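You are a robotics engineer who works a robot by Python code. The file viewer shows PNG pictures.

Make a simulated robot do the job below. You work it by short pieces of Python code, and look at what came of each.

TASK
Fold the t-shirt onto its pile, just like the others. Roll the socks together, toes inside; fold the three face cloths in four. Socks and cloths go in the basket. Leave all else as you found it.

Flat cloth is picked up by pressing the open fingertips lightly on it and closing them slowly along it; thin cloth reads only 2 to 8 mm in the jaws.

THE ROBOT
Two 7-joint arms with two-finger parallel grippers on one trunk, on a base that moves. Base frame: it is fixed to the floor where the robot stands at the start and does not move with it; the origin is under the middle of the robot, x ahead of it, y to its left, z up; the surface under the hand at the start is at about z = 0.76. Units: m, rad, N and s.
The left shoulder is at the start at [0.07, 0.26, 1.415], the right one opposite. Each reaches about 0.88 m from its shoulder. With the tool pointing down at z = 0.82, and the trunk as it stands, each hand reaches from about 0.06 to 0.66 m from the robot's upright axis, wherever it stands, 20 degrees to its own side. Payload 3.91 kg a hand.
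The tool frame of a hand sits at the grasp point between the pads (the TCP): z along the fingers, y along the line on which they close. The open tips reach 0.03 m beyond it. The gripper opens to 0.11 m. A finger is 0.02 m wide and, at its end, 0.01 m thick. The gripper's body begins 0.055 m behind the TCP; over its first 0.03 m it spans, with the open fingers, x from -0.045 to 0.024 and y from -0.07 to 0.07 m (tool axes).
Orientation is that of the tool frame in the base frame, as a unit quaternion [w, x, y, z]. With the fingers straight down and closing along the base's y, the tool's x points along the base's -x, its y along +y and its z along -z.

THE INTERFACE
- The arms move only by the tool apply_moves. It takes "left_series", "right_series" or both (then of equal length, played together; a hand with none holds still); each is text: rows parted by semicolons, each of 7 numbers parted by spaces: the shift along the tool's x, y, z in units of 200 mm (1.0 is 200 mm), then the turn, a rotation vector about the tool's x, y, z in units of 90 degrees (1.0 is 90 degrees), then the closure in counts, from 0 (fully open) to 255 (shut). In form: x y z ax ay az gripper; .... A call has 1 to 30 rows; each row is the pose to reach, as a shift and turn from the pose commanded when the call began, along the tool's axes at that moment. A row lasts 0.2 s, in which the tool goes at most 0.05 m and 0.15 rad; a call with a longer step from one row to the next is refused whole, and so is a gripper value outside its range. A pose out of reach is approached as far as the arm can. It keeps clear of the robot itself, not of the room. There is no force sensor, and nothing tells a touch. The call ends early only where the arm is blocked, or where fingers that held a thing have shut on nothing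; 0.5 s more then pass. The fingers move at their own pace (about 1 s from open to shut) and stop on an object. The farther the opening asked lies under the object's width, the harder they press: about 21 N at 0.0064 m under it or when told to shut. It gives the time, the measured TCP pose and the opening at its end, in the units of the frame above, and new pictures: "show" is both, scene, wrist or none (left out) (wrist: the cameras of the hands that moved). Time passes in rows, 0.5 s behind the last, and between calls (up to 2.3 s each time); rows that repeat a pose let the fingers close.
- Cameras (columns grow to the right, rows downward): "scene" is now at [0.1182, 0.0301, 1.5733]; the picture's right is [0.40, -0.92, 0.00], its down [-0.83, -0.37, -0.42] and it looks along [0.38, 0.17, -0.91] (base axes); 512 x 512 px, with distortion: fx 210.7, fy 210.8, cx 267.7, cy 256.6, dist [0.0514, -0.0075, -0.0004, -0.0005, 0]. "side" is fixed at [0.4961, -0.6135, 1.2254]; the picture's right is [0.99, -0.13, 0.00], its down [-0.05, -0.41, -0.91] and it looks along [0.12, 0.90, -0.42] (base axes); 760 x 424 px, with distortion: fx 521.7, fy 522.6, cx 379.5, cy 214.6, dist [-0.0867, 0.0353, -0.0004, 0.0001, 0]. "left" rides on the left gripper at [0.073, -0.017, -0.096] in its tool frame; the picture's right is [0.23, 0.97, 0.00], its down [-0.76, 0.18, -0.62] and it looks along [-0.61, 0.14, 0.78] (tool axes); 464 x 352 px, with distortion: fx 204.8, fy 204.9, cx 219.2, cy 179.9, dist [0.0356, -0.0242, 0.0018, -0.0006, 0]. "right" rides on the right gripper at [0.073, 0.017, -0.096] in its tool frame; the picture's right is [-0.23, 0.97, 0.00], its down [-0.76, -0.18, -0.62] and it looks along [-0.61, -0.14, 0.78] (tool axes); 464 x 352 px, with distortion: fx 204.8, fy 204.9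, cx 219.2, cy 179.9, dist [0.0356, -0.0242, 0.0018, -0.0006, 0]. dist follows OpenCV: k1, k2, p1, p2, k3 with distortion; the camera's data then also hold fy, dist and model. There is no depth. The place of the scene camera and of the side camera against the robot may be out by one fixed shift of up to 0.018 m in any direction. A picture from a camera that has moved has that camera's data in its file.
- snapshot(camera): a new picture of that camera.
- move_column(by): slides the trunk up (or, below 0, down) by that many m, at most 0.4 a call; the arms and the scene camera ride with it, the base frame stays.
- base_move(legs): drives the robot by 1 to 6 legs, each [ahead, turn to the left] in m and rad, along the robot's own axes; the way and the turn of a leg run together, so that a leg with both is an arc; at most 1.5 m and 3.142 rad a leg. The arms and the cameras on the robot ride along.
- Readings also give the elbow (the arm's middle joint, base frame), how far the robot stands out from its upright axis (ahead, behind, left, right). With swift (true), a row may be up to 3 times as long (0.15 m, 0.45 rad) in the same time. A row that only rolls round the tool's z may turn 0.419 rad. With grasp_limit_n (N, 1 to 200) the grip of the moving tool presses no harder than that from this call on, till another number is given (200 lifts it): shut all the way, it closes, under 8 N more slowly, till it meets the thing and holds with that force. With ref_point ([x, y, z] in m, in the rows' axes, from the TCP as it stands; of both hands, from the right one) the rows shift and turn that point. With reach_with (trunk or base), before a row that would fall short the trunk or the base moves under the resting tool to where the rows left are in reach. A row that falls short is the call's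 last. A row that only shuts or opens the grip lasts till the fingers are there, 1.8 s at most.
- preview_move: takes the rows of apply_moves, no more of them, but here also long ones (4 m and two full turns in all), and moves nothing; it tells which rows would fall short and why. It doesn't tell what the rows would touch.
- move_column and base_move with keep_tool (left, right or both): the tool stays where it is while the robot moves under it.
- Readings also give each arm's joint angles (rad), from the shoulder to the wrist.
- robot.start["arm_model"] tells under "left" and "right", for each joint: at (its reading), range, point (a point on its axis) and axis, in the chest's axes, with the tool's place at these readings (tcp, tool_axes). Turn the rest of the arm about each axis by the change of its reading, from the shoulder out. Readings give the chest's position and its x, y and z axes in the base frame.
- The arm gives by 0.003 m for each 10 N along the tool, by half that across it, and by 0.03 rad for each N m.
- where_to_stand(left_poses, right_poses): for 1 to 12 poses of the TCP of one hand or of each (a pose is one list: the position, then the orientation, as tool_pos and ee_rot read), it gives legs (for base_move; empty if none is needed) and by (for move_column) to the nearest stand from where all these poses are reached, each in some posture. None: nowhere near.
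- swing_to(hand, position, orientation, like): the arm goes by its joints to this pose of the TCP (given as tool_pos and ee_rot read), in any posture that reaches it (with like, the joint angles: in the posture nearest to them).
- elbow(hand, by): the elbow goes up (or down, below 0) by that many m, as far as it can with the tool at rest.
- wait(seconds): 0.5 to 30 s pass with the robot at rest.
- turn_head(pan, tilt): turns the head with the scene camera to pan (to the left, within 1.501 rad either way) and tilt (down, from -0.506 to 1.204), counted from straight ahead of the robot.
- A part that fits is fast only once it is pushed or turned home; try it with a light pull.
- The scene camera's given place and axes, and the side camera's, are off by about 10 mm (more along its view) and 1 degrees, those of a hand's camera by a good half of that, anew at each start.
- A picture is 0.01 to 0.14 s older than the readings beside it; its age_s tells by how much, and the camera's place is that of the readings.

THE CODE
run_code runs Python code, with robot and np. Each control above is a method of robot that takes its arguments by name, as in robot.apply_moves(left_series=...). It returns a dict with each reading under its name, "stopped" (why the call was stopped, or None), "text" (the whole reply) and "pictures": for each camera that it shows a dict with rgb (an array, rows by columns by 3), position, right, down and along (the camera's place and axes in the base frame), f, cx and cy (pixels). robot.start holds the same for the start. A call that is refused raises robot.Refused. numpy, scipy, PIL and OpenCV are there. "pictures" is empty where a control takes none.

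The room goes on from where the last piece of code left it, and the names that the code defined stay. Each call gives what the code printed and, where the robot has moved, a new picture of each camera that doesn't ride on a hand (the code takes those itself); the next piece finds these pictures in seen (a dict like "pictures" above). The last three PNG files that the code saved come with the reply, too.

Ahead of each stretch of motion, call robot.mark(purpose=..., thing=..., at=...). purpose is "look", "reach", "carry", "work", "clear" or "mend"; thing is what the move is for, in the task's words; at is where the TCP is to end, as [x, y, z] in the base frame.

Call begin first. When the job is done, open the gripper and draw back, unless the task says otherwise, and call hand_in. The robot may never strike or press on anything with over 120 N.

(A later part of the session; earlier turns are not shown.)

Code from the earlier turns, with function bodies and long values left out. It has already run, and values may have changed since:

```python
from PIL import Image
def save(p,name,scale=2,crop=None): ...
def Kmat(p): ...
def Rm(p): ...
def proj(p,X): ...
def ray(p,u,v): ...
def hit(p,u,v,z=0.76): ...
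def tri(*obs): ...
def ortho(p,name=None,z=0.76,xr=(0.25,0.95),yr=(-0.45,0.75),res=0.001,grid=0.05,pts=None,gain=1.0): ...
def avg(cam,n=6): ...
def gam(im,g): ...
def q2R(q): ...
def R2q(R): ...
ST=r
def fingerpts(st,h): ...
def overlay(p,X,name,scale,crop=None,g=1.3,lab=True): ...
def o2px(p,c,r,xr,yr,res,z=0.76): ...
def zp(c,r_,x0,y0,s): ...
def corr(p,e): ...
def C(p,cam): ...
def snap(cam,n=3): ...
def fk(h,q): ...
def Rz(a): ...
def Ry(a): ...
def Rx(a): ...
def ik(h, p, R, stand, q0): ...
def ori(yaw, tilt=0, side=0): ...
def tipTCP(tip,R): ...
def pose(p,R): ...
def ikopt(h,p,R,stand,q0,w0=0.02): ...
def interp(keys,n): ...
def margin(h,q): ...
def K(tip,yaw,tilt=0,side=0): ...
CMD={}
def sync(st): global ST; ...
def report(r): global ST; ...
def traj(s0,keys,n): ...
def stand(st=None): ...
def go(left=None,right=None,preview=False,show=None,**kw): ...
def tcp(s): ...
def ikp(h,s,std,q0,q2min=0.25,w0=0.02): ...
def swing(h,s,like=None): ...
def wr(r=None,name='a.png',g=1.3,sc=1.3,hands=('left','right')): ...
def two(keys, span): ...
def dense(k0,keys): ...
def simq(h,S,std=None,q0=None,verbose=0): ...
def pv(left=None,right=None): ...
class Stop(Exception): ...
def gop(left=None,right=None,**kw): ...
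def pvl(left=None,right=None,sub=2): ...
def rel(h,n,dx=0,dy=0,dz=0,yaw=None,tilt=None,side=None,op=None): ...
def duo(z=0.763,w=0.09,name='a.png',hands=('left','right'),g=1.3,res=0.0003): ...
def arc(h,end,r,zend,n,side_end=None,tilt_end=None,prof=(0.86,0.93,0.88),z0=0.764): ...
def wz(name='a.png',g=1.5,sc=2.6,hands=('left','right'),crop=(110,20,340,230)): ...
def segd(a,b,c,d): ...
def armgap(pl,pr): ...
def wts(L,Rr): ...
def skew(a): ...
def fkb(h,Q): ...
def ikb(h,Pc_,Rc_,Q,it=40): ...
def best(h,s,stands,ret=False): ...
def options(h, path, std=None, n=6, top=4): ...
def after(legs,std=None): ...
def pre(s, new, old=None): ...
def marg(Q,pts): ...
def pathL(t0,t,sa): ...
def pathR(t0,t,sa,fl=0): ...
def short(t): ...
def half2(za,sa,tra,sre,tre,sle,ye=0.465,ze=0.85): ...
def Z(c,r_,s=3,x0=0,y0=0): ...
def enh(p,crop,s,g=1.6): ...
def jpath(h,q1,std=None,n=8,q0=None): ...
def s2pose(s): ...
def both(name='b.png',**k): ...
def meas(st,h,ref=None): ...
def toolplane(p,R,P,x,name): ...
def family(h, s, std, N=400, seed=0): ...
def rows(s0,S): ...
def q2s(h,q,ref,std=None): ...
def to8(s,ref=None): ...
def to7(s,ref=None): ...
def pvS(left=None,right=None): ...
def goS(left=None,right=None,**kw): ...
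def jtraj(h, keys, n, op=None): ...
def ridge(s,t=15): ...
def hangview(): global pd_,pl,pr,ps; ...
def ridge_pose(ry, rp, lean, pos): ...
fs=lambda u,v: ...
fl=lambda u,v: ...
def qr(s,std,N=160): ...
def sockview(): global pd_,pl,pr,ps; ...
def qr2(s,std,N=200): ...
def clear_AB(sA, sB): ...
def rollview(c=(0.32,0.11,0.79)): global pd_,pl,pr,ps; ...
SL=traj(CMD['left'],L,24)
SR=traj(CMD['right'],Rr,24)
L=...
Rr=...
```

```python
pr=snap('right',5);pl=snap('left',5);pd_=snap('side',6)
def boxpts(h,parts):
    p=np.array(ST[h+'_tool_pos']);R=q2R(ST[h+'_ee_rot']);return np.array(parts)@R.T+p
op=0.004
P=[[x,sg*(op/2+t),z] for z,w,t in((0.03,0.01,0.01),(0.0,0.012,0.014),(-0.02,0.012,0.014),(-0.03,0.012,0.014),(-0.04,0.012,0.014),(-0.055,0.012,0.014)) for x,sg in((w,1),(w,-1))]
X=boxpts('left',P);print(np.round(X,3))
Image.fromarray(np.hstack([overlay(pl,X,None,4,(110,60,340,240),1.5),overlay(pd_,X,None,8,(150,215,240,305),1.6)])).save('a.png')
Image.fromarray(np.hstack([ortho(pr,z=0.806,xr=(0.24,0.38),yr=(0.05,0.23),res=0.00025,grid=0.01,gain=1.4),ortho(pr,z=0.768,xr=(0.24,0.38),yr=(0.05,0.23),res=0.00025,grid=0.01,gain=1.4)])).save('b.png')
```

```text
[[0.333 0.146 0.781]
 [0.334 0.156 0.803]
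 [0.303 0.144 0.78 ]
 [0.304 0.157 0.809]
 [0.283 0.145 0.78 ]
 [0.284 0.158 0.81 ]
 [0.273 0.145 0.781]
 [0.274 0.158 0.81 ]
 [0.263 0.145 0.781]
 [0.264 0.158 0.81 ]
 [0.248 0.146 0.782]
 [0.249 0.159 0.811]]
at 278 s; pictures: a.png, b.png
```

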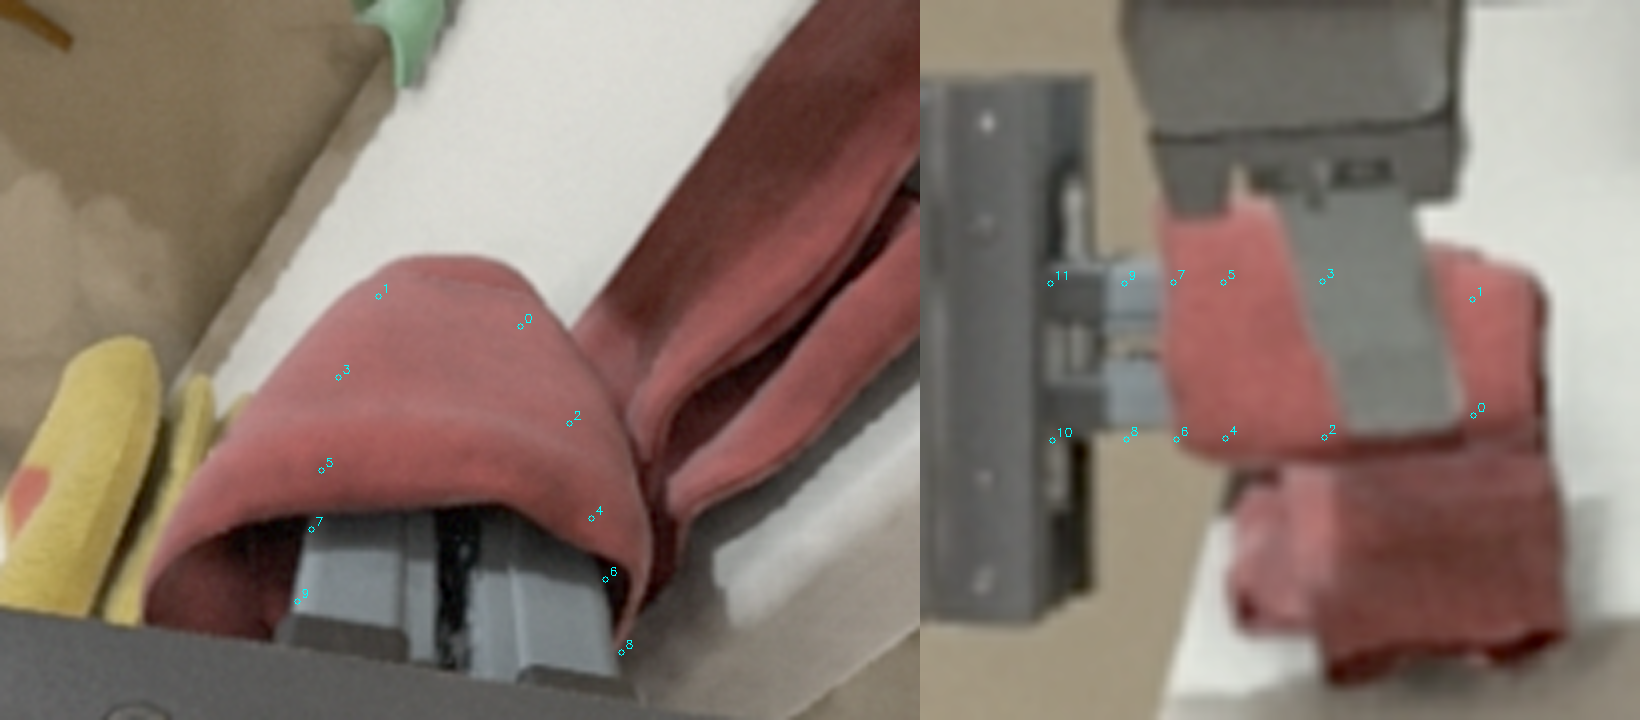

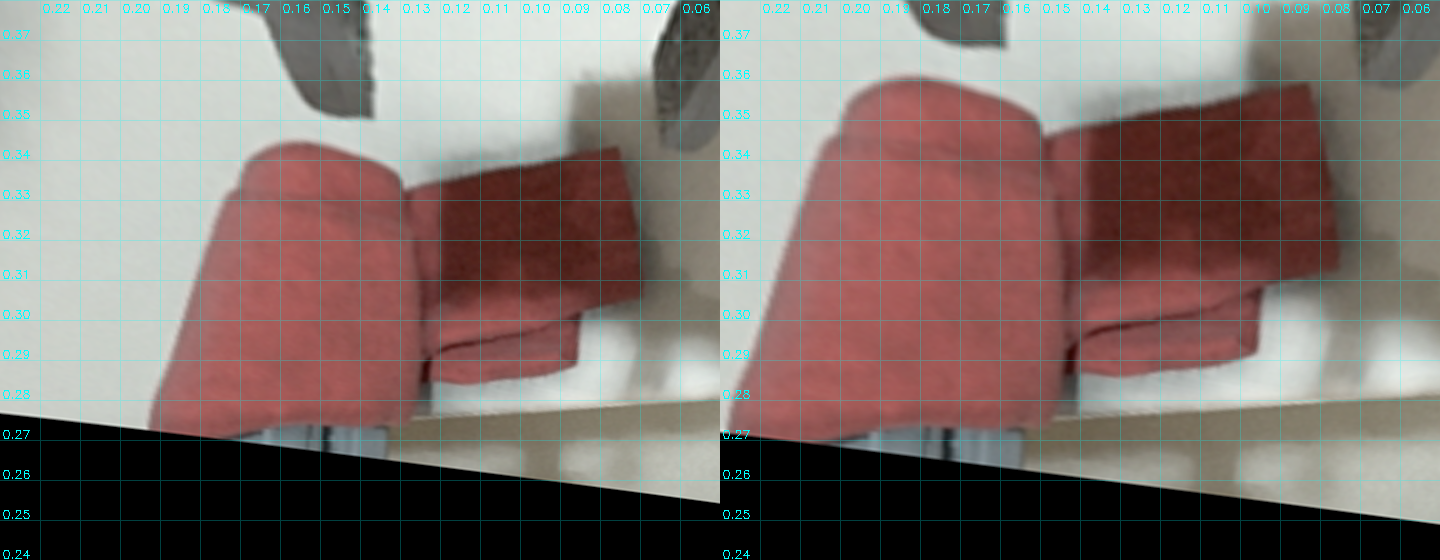

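```python
sBs=[0.334,0.16,0.791,-2,88,0,0.011,246]
for lean in (40,50):
  for tilt in (-3,-7):
    s=[0.2625,0.149,0.8095,-2,tilt,lean,0.0]
    q,e,pts=ikp('right',s,stand(),ST['right_joint angles'],q2min=0.05)
    print(lean,tilt,np.round(q,2),round(e,4),'gap',round(clear_AB(s,sBs),3))
Rr=[(7,0.285,0.095,0.852,0,-4,36,0.01),(12,0.2635,0.122,0.833,-2,-6,48,0),(17,0.2625,0.148,0.8105,-2,-6,48,0)]
SR=traj(CMD['right'],Rr,17);print(np.round([clear_AB(a,CMD['left']) for a in SR],3));print(pv(None,Rr))
print(pvl([(10,0.262,0.1625,0.7935,-2,88,0,0.011,246)],None,1))
```

```text
40 -3 [ 0.69  0.11 -1.03  1.37 -0.86 -0.59  2.44] 0.0 gap 0.013
40 -7 [ 0.69  0.1  -0.99  1.32 -0.92 -0.53  2.46] 0.0 gap 0.016
50 -3 [ 0.58  0.17 -1.    1.42 -0.68 -0.46  2.27] 0.0 gap 0.013
50 -7 [ 0.59  0.15 -0.96  1.38 -0.75 -0.42  2.31] 0.0 gap 0.016
[0.094 0.095 0.096 0.095 0.091 0.086 0.082 0.077 0.07  0.061 0.052 0.045 0.037 0.029 0.022 0.017 0.015]
every row is in reach
left hand would fall short: row 4.. (row 4: joint 3, 5, 7 at its end (1 is at the shoulder); short by 0.011 m and 0.017 rad; another posture of the arm reaches the last pose)
at 278 s; pictures: scene, side
```

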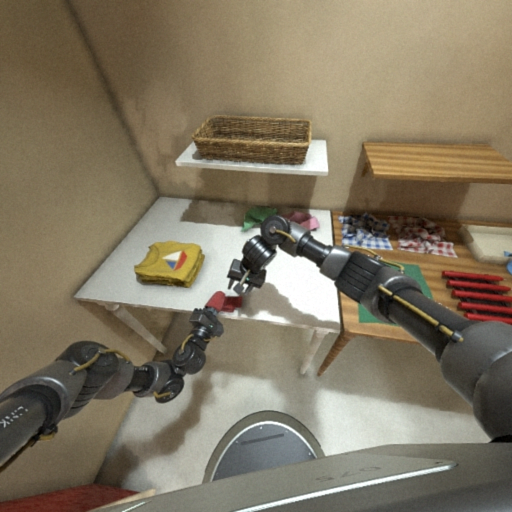

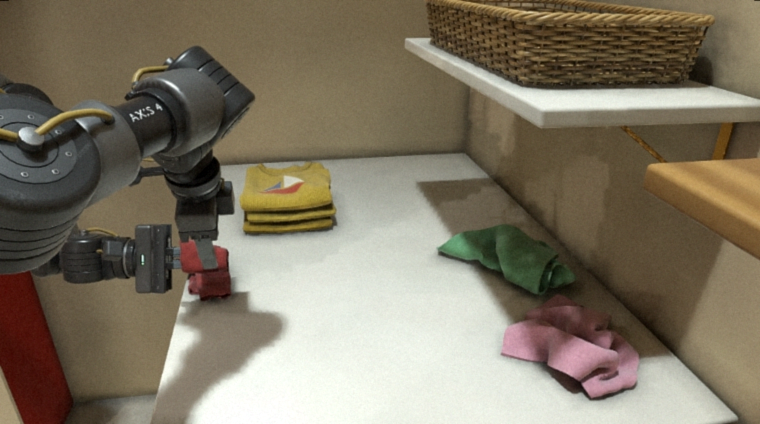

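```python
for xe,ro in ((0.262,236),(0.262,230),(0.262,224),(0.28,238),(0.28,233)):
    print(xe,ro,pvl([(10,xe,0.1625,0.7935,-2,88,0,0.011,ro)],None,1))
```

```text
0.262 236 left hand would fall short: row 5.. (row 5: joint 5, 7 at its end (1 is at the shoulder); short by 0.012 m and 0.017 rad; another posture of the arm reaches the last pose)
0.262 230 left hand would fall short: row 7.. (row 7: joint 5, 7 at its end (1 is at the shoulder); short by 0.01 m and 0.035 rad; another posture of the arm reaches the last pose)
0.262 224 every row is in reach
0.28 238 left hand would fall short: row 6.. (row 6: joint 5, 7 at its end (1 is at the shoulder); short by 0.009 m and 0.017 rad; another posture of the arm reaches the last pose)
0.28 233 every row is in reach
at 278 s; pictures: scene, side
```

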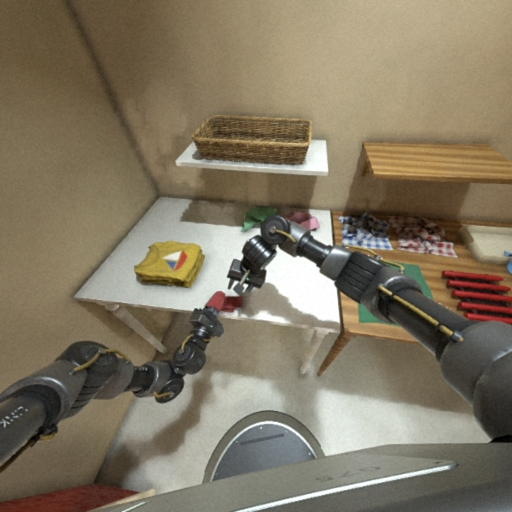

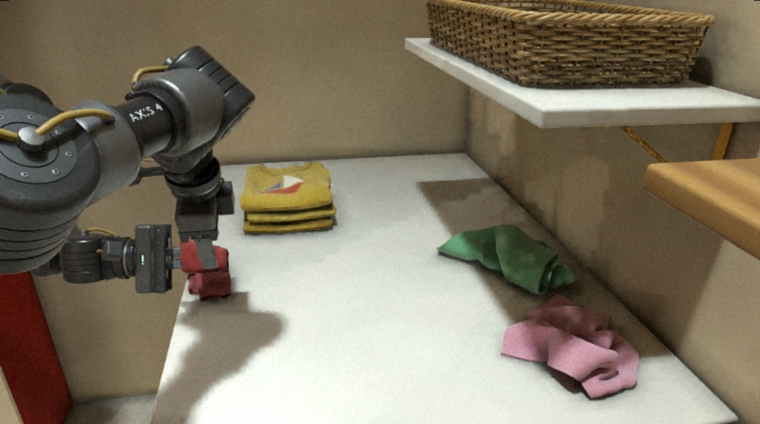

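```python
robot.mark(purpose='reach',thing='socks',at=tcp([0.2625,0.146,0.81,-2,-6,48,0]))
Rr=[(6,0.285,0.095,0.852,0,-4,36,0.01),(10,0.2635,0.122,0.831,-2,-6,48,0),(13,0.2625,0.141,0.8135,-2,-6,48,0)]
r=gop(None,Rr);rollview((0.28,0.15,0.80))
```

```text
t 280.9 stopped: None base [-0.1809, -0.1294, 0.35] chest z 1.2929
  left tip [  0.3336   0.1602   0.7884  -1.8885  88.0004   0.       0.0039 246.0216] err mm [-0.4  0.2  0.4] q [ 0.75  0.22 -2.4   1.    1.35 -0.58 -3.02] elb [-0.0, 0.28, 1.004]
  right tip [ 0.2617  0.1414  0.8146 -1.9532 -5.7633 48.0014  0.    ] err mm [-0.8  0.4  1.1] q [ 0.58  0.15 -0.91  1.42 -0.81 -0.49  2.32] elb [0.198, -0.305, 0.986]
at 282 s; pictures: scene, side, a.png, b.png
```

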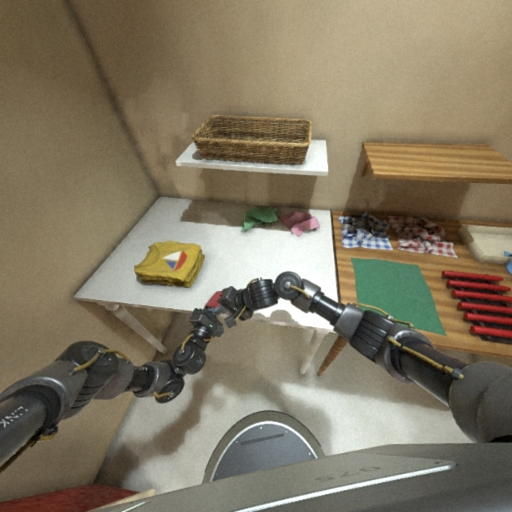

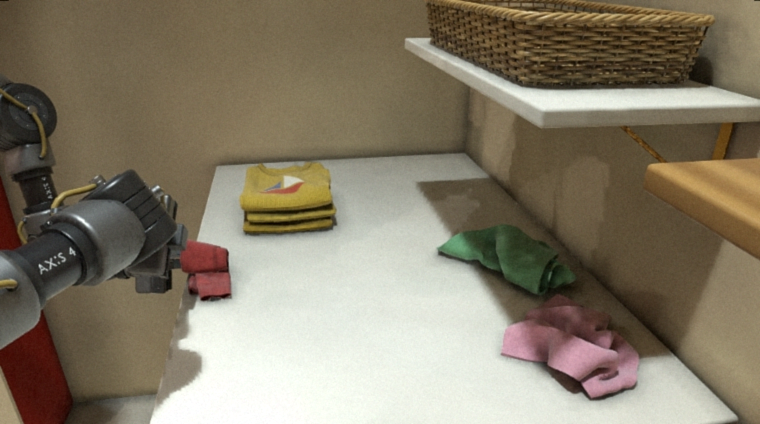

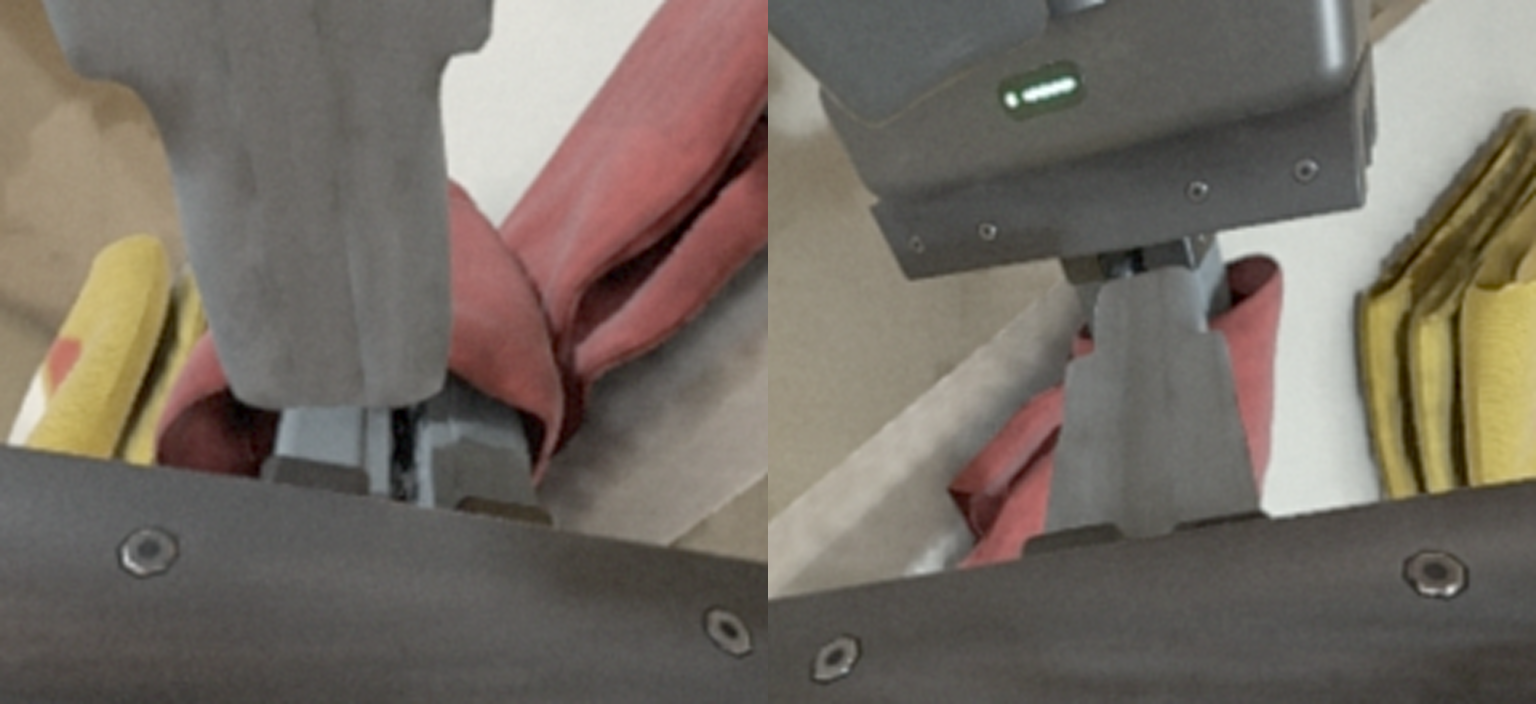

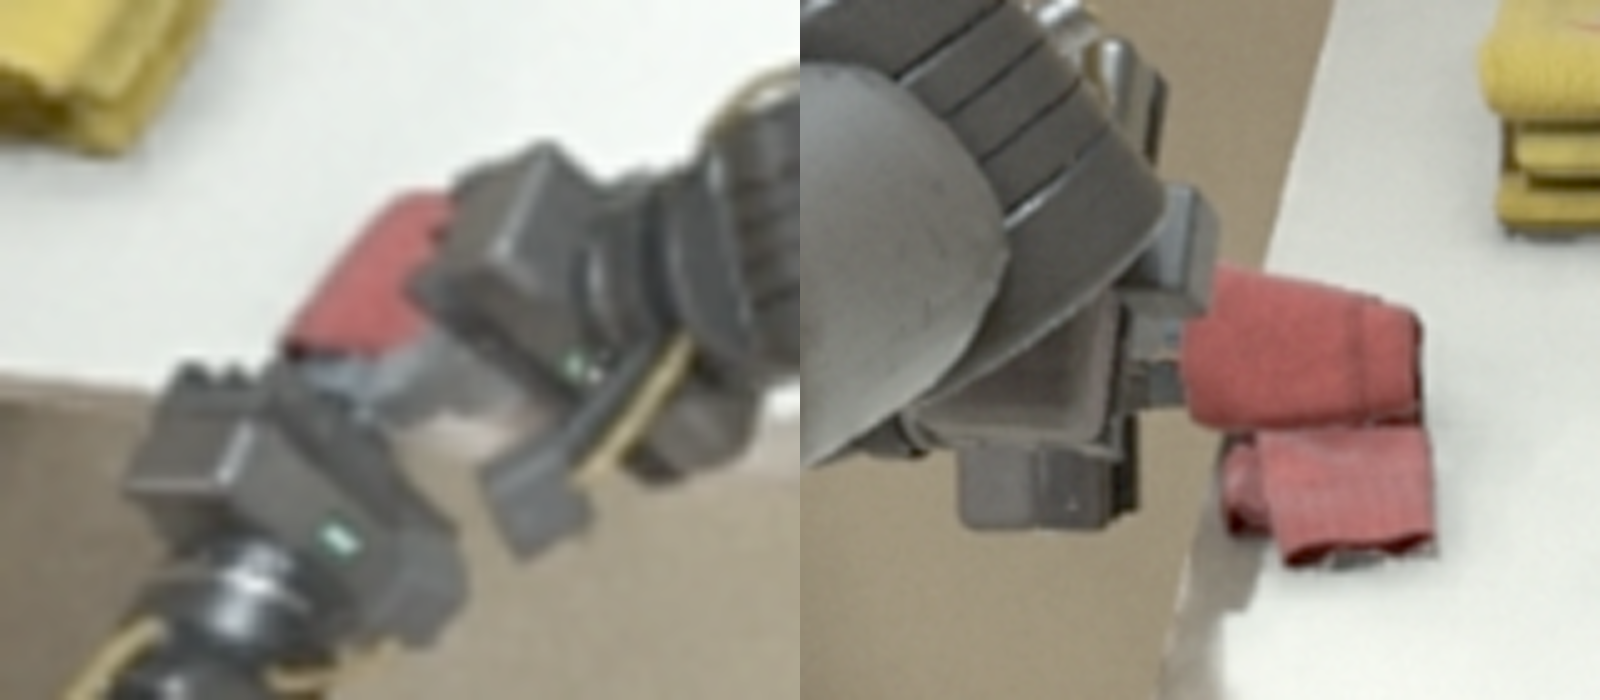

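```python
def strip_pose(sB,back,off):
    p,R=s2pose(np.array(sB,float));return p+R@[off,-0.007,0.03-back]
KB=[(3,0.334,0.16,0.791,-2,88,0,0.0,245),(7,0.3335,0.16,0.7912,-2,88,0,0.012,244),(13,0.318,0.1605,0.791,-2,88,0,0.012,240),(19,0.304,0.161,0.7905,-2,88,0,0.012,237)]
KA=[(k[0],*strip_pose(k[1:],b,o),-2,-6,48,0) for k,b,o in zip(KB,(0.0715,0.071,0.045,0.023),(0.0205,0.020,0.0165,0.0148))]
print(np.round(KA,4))
robot.mark(purpose='work',thing='socks',at=tcp(KB[-1][1:8]))
r=gop(KB,KA);rollview((0.30,0.15,0.79))
```

```text
[[ 3.      0.2626  0.1469  0.8085 -2.     -6.     48.      0.    ]
 [ 7.      0.2626  0.1476  0.8087 -2.     -6.     48.      0.    ]
 [13.      0.2732  0.1513  0.8069 -2.     -6.     48.      0.    ]
 [19.      0.2812  0.1532  0.8052 -2.     -6.     48.      0.    ]]
t 286.2 stopped: None base [-0.1809, -0.1294, 0.35] chest z 1.2931
  left tip [  0.305    0.1626   0.7906  -1.8473  87.7995   0.       0.0108 236.9721] err mm [1.  1.6 0.1] q [ 0.71  0.28 -2.35  1.11  1.41 -0.52 -2.99] elb [-0.019, 0.295, 0.999]
  right tip [ 0.2786  0.1538  0.8065 -2.0097 -6.1749 48.2477  0.    ] err mm [-2.6  0.7  1.3] q [ 0.61  0.12 -0.91  1.3  -0.79 -0.44  2.27] elb [0.203, -0.288, 0.993]
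at 286 s; pictures: scene, side, a.png, b.png
```

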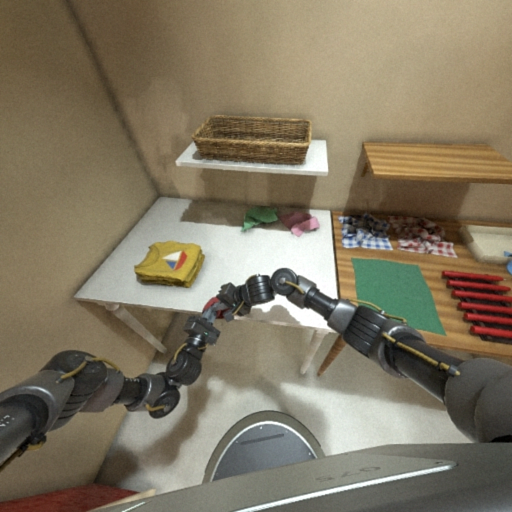

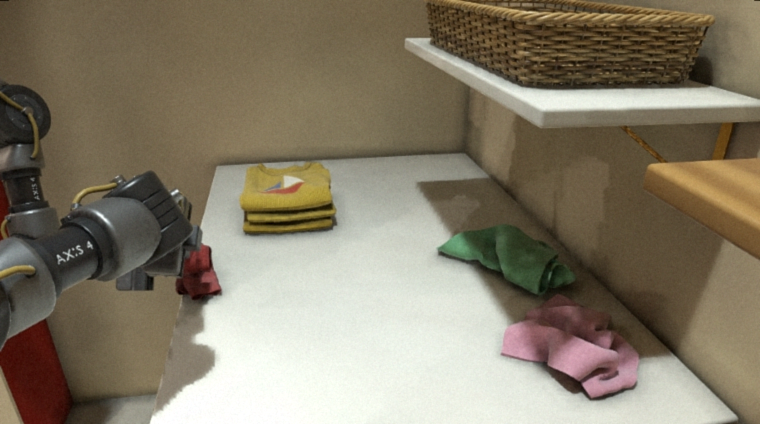

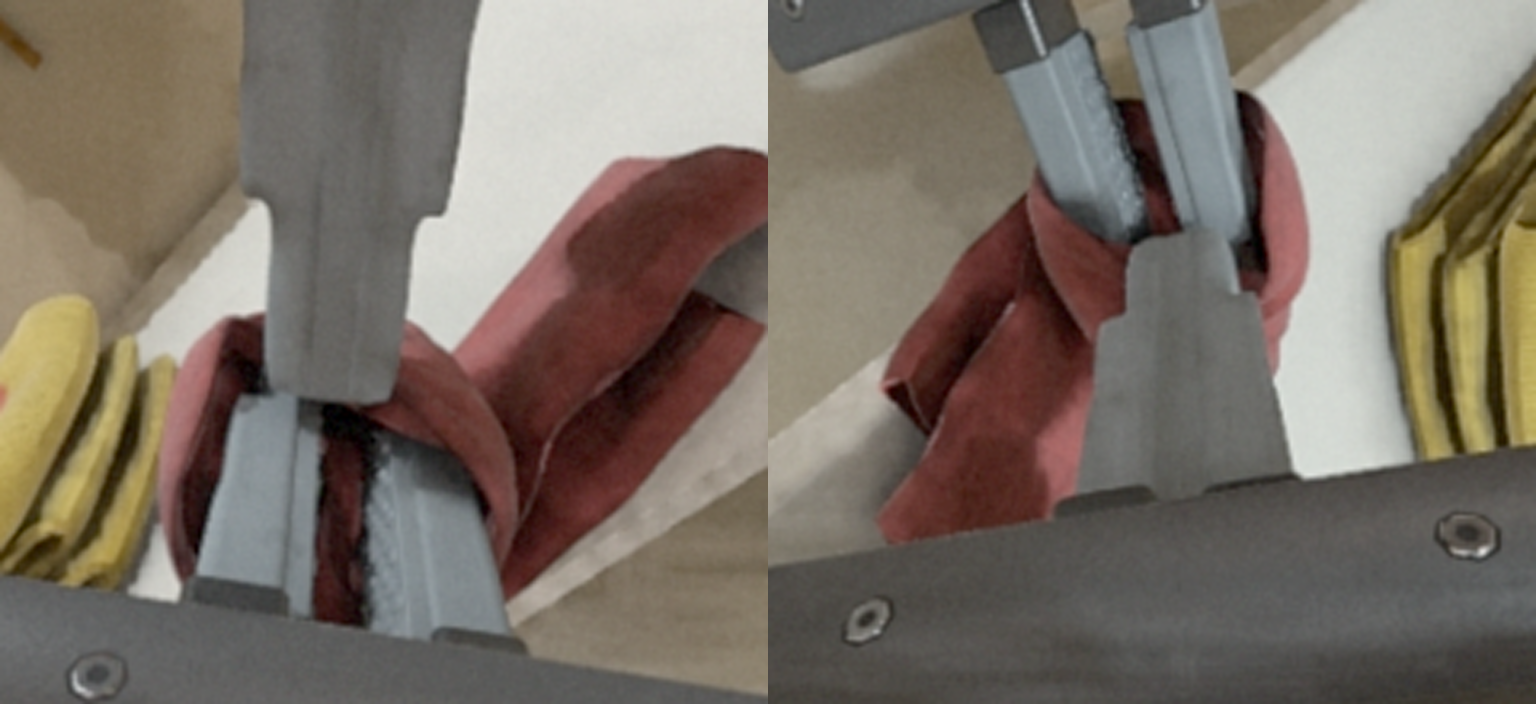

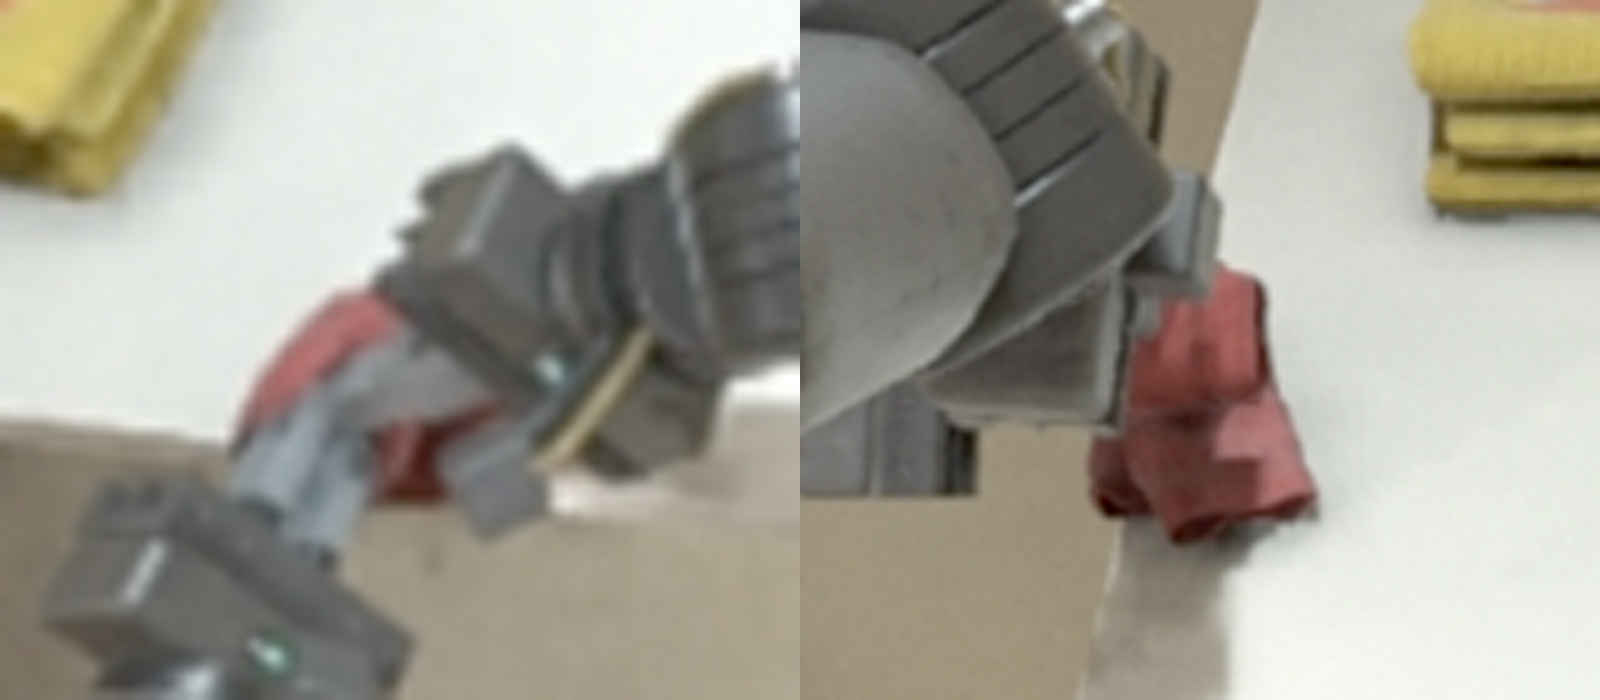

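```python
robot.mark(purpose='mend',thing='socks',at=tcp([0.336,0.16,0.7915,-2,88,0,0.007]))
KB=[(2,0.308,0.161,0.7915,-2,88,0,0.007,237),(8,0.336,0.16,0.7915,-2,88,0,0.007,237),(10,0.336,0.16,0.7912,-2,88,0,0.007,237)]
KA=[(k[0],*strip_pose(k[1:],b,o),-2,-6,48,0) for k,b,o in zip(KB,(0.023,0.023,0.023),(0.0148,0.0148,0.0146))]
r=gop(KB,KA);rollview((0.32,0.15,0.79))
```

```text
t 288.3 stopped: None base [-0.1809, -0.1294, 0.35] chest z 1.2921
  left tip [  0.3356   0.1613   0.7913  -1.5583  87.7731   0.       0.006  236.906 ] err mm [-0.4  1.3  0.1] q [ 0.68  0.28 -2.17  1.06  1.26 -0.42 -2.99] elb [-0.022, 0.291, 0.994]
  right tip [ 0.312   0.1525  0.8074 -2.2667 -6.1637 48.234   0.    ] err mm [-1.2  0.2  1.6] q [ 0.66  0.11 -0.89  1.2  -0.82 -0.37  2.24] elb [0.219, -0.281, 1.006]
at 288 s; pictures: scene, side, a.png, b.png
```

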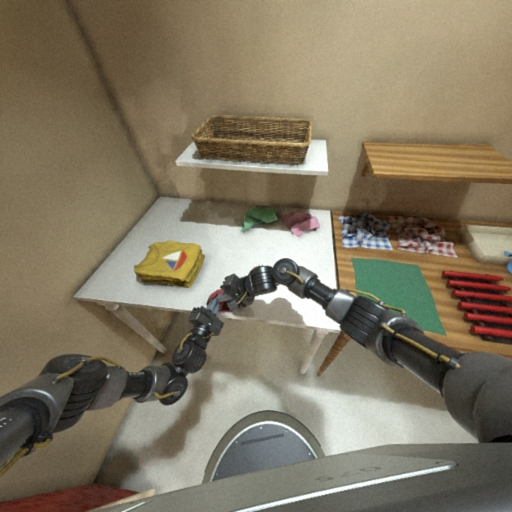

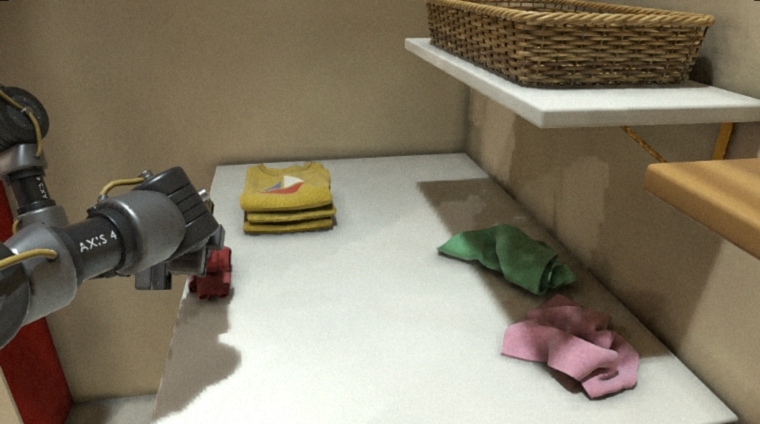

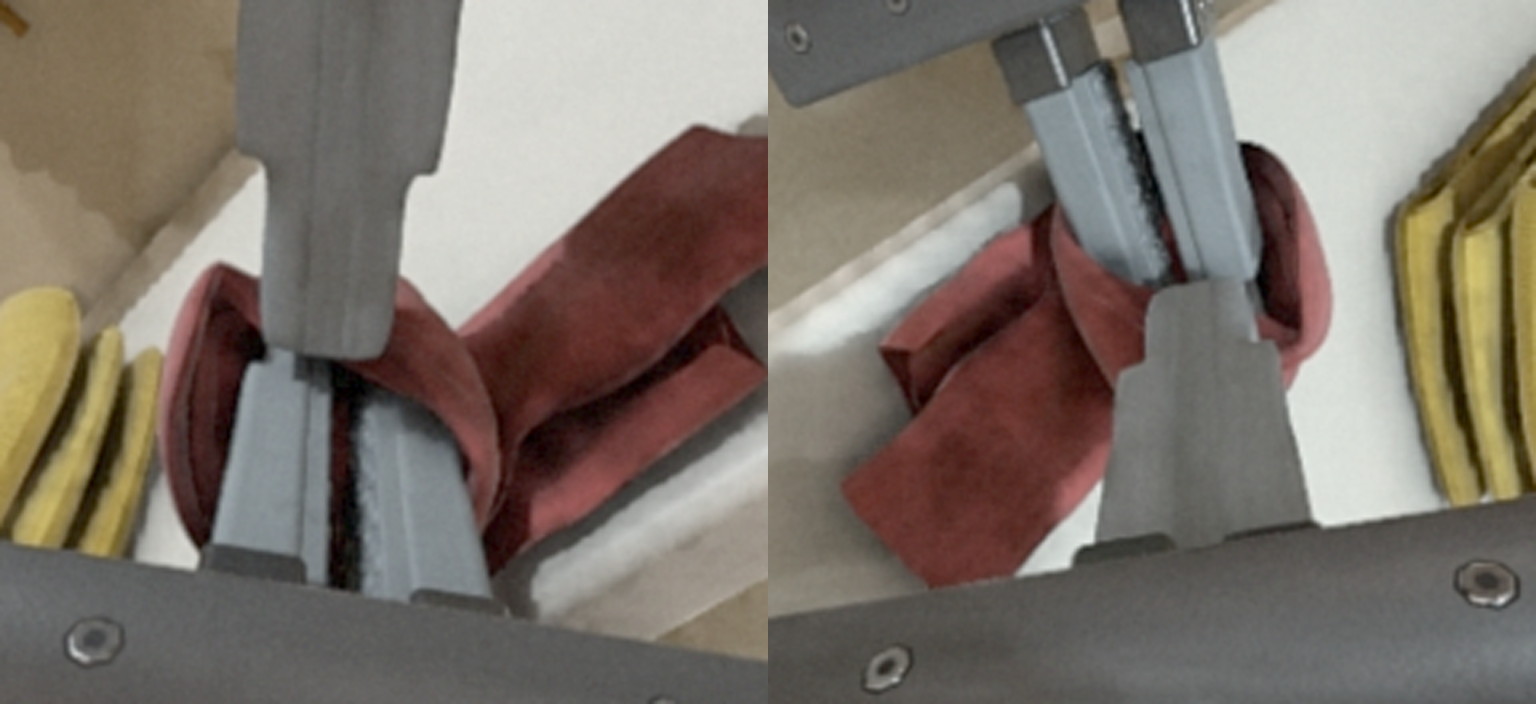

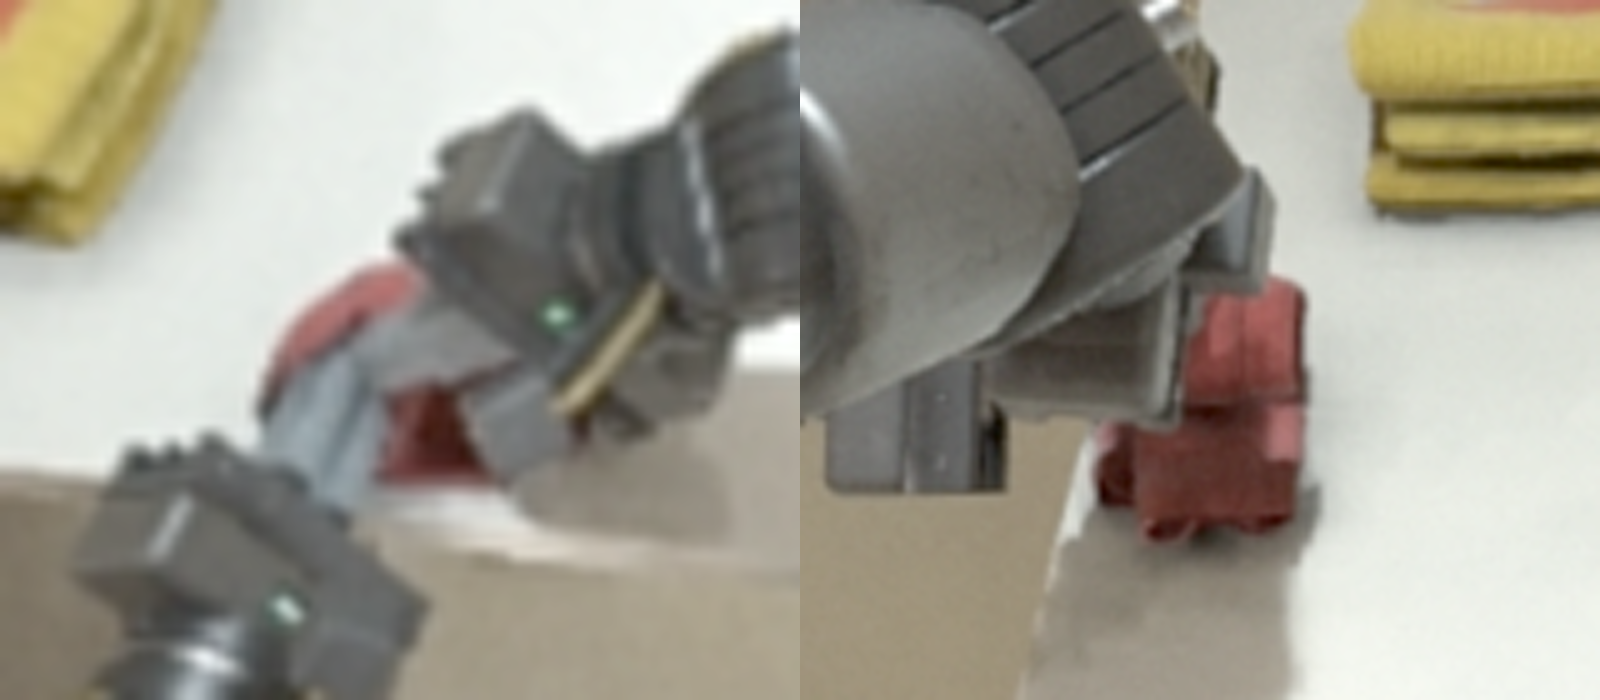

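```python
Rr=[(4,0.311,0.135,0.828,-2,-6,44,0.015),(12,0.348,0.15,0.835,-2,-2,24,0.06)]
print(pv(None,Rr));simq('right',traj(CMD['right'],Rr,12),verbose=4)
robot.mark(purpose='mend',thing='socks',at=tcp([0.348,0.16,0.775,-2,-2,24,0.06]))
r=gop(None,Rr);rollview((0.32,0.15,0.79))
```

```text
every row is in reach
r 4 [ 0.7   0.14 -0.88  1.29 -0.95 -0.46  2.36] 0.0 elb [ 0.23 -0.29  1.02] wr [ 0.32 -0.02  0.99]
r 8 [ 0.84  0.05 -0.92  1.14 -1.1  -0.55  2.45] 0.0 elb [ 0.25 -0.24  1.05] wr [0.34 0.02 1.02]
r 12 [ 0.98 -0.07 -0.98  0.89 -1.17 -0.59  2.46] 0.0 elb [ 0.26 -0.19  1.1 ] wr [0.35 0.06 1.04]
t 291.4 stopped: None base [-0.1809, -0.1294, 0.35] chest z 1.2924
  left tip [  0.3353   0.1603   0.7917  -1.6666  87.8036   0.       0.006  237.0143] err mm [-0.7  0.3  0.5] q [ 0.68  0.28 -2.17  1.06  1.26 -0.42 -2.99] elb [-0.022, 0.291, 0.994]
  right tip [ 0.3472  0.1508  0.8361 -2.0422 -1.9587 24.0906  0.0608] err mm [-0.8  0.8  1.1] q [ 0.98 -0.06 -0.98  0.9  -1.17 -0.59  2.47] elb [0.263, -0.191, 1.097]
at 291 s; pictures: scene, side, a.png, b.png
```

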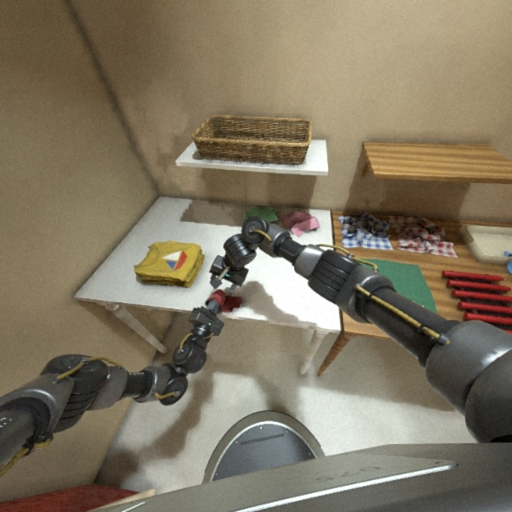

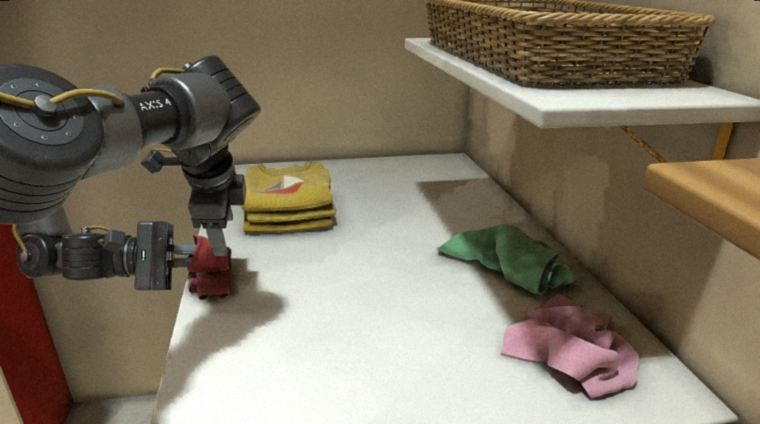

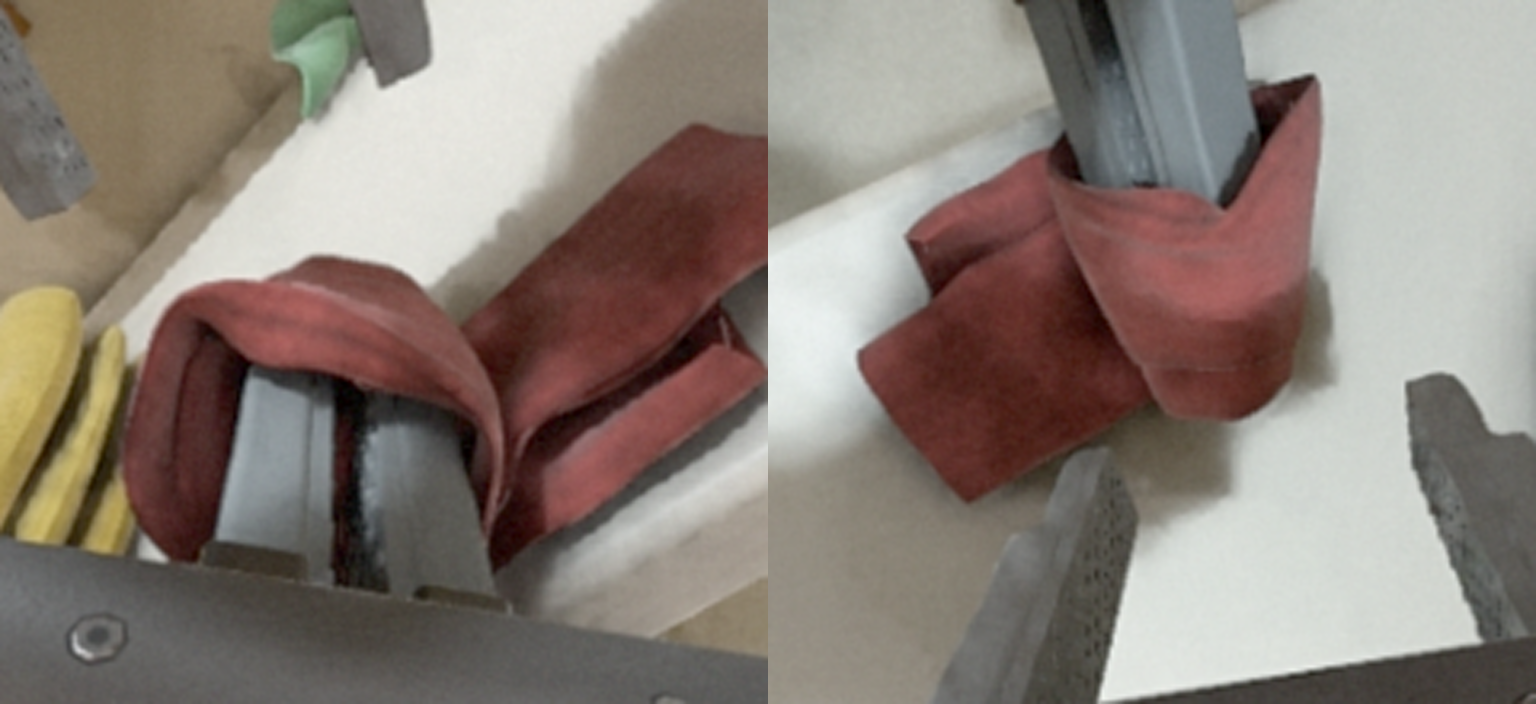

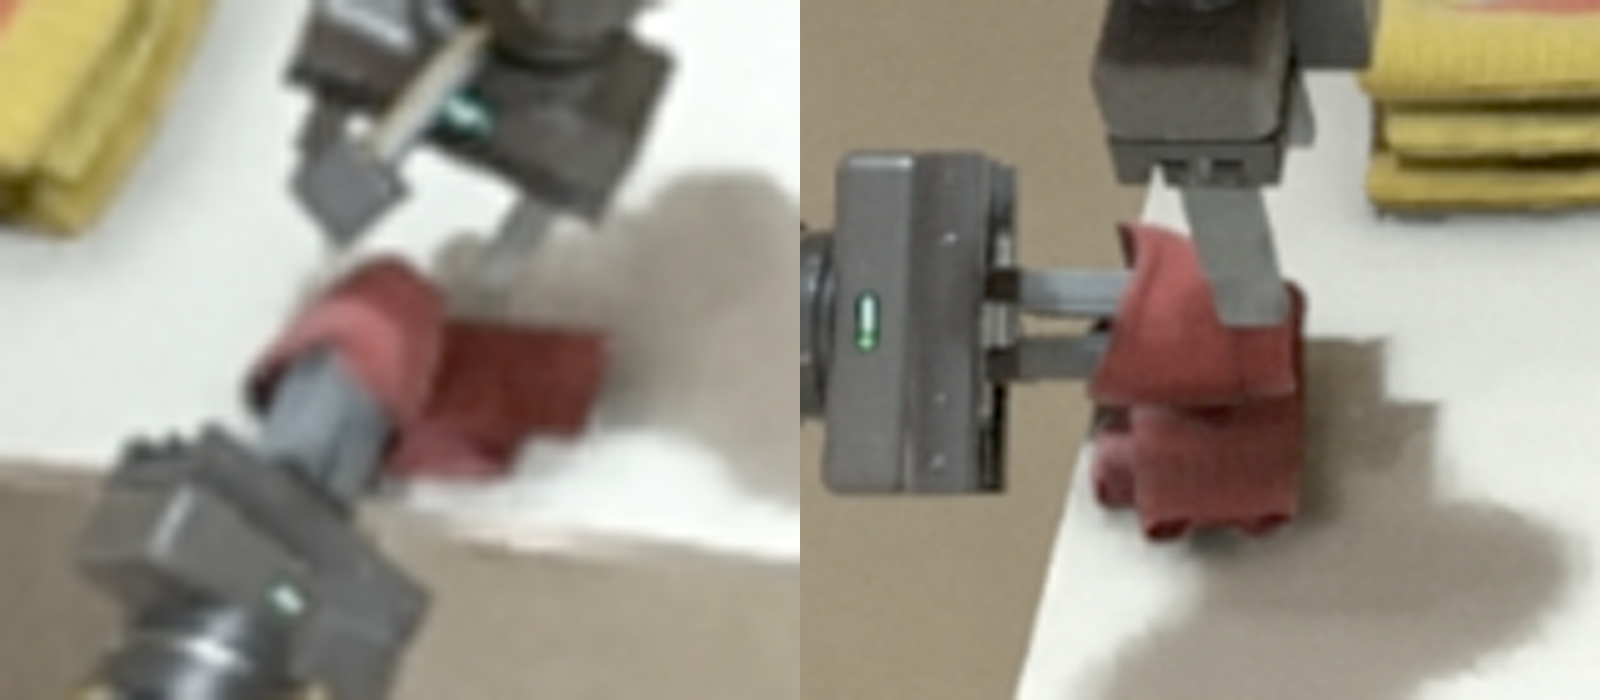

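```python
Rr=[(5,0.3468,0.163,0.792,-2,-2,24,0.056),(7,0.3465,0.164,0.784,-2,-2,24,0.054),(13,0.3465,0.167,0.775,-2,-2,24,0.0),(15,0.3465,0.167,0.7745,-2,-2,24,0.0)]
print(pv(None,Rr));simq('right',traj(CMD['right'],Rr,15),verbose=5)
robot.mark(purpose='reach',thing='socks',at=tcp([0.3465,0.167,0.775,-2,-2,24,0.0]))
r=gop(None,Rr);rollview((0.33,0.155,0.79))
```

```text
every row is in reach
r 5 [ 0.97 -0.14 -1.04  0.69 -1.01 -0.51  2.31] 0.0 elb [ 0.25 -0.17  1.09] wr [0.35 0.07 0.99]
r 10 [ 0.96 -0.16 -1.06  0.61 -0.97 -0.48  2.25] 0.0 elb [ 0.24 -0.16  1.09] wr [0.35 0.08 0.98]
r 15 [ 0.97 -0.17 -1.06  0.58 -0.95 -0.47  2.24] 0.0 elb [ 0.24 -0.16  1.1 ] wr [0.35 0.08 0.98]
t 295.3 stopped: None base [-0.1809, -0.1294, 0.35] chest z 1.2924
  left tip [  0.3333   0.1592   0.7894  -2.0632  87.6842   0.       0.0054 236.8946] err mm [-2.7 -0.8 -1.8] q [ 0.68  0.28 -2.17  1.06  1.26 -0.41 -2.98] elb [-0.023, 0.29, 0.993]
  right tip [ 0.3481  0.1687  0.7782 -2.2821 -1.9083 24.6962  0.0035] err mm [1.6 1.7 3.7] q [ 0.96 -0.16 -1.04  0.62 -0.96 -0.48  2.24] elb [0.241, -0.161, 1.092]
at 295 s; pictures: scene, side, a.png, b.png
```

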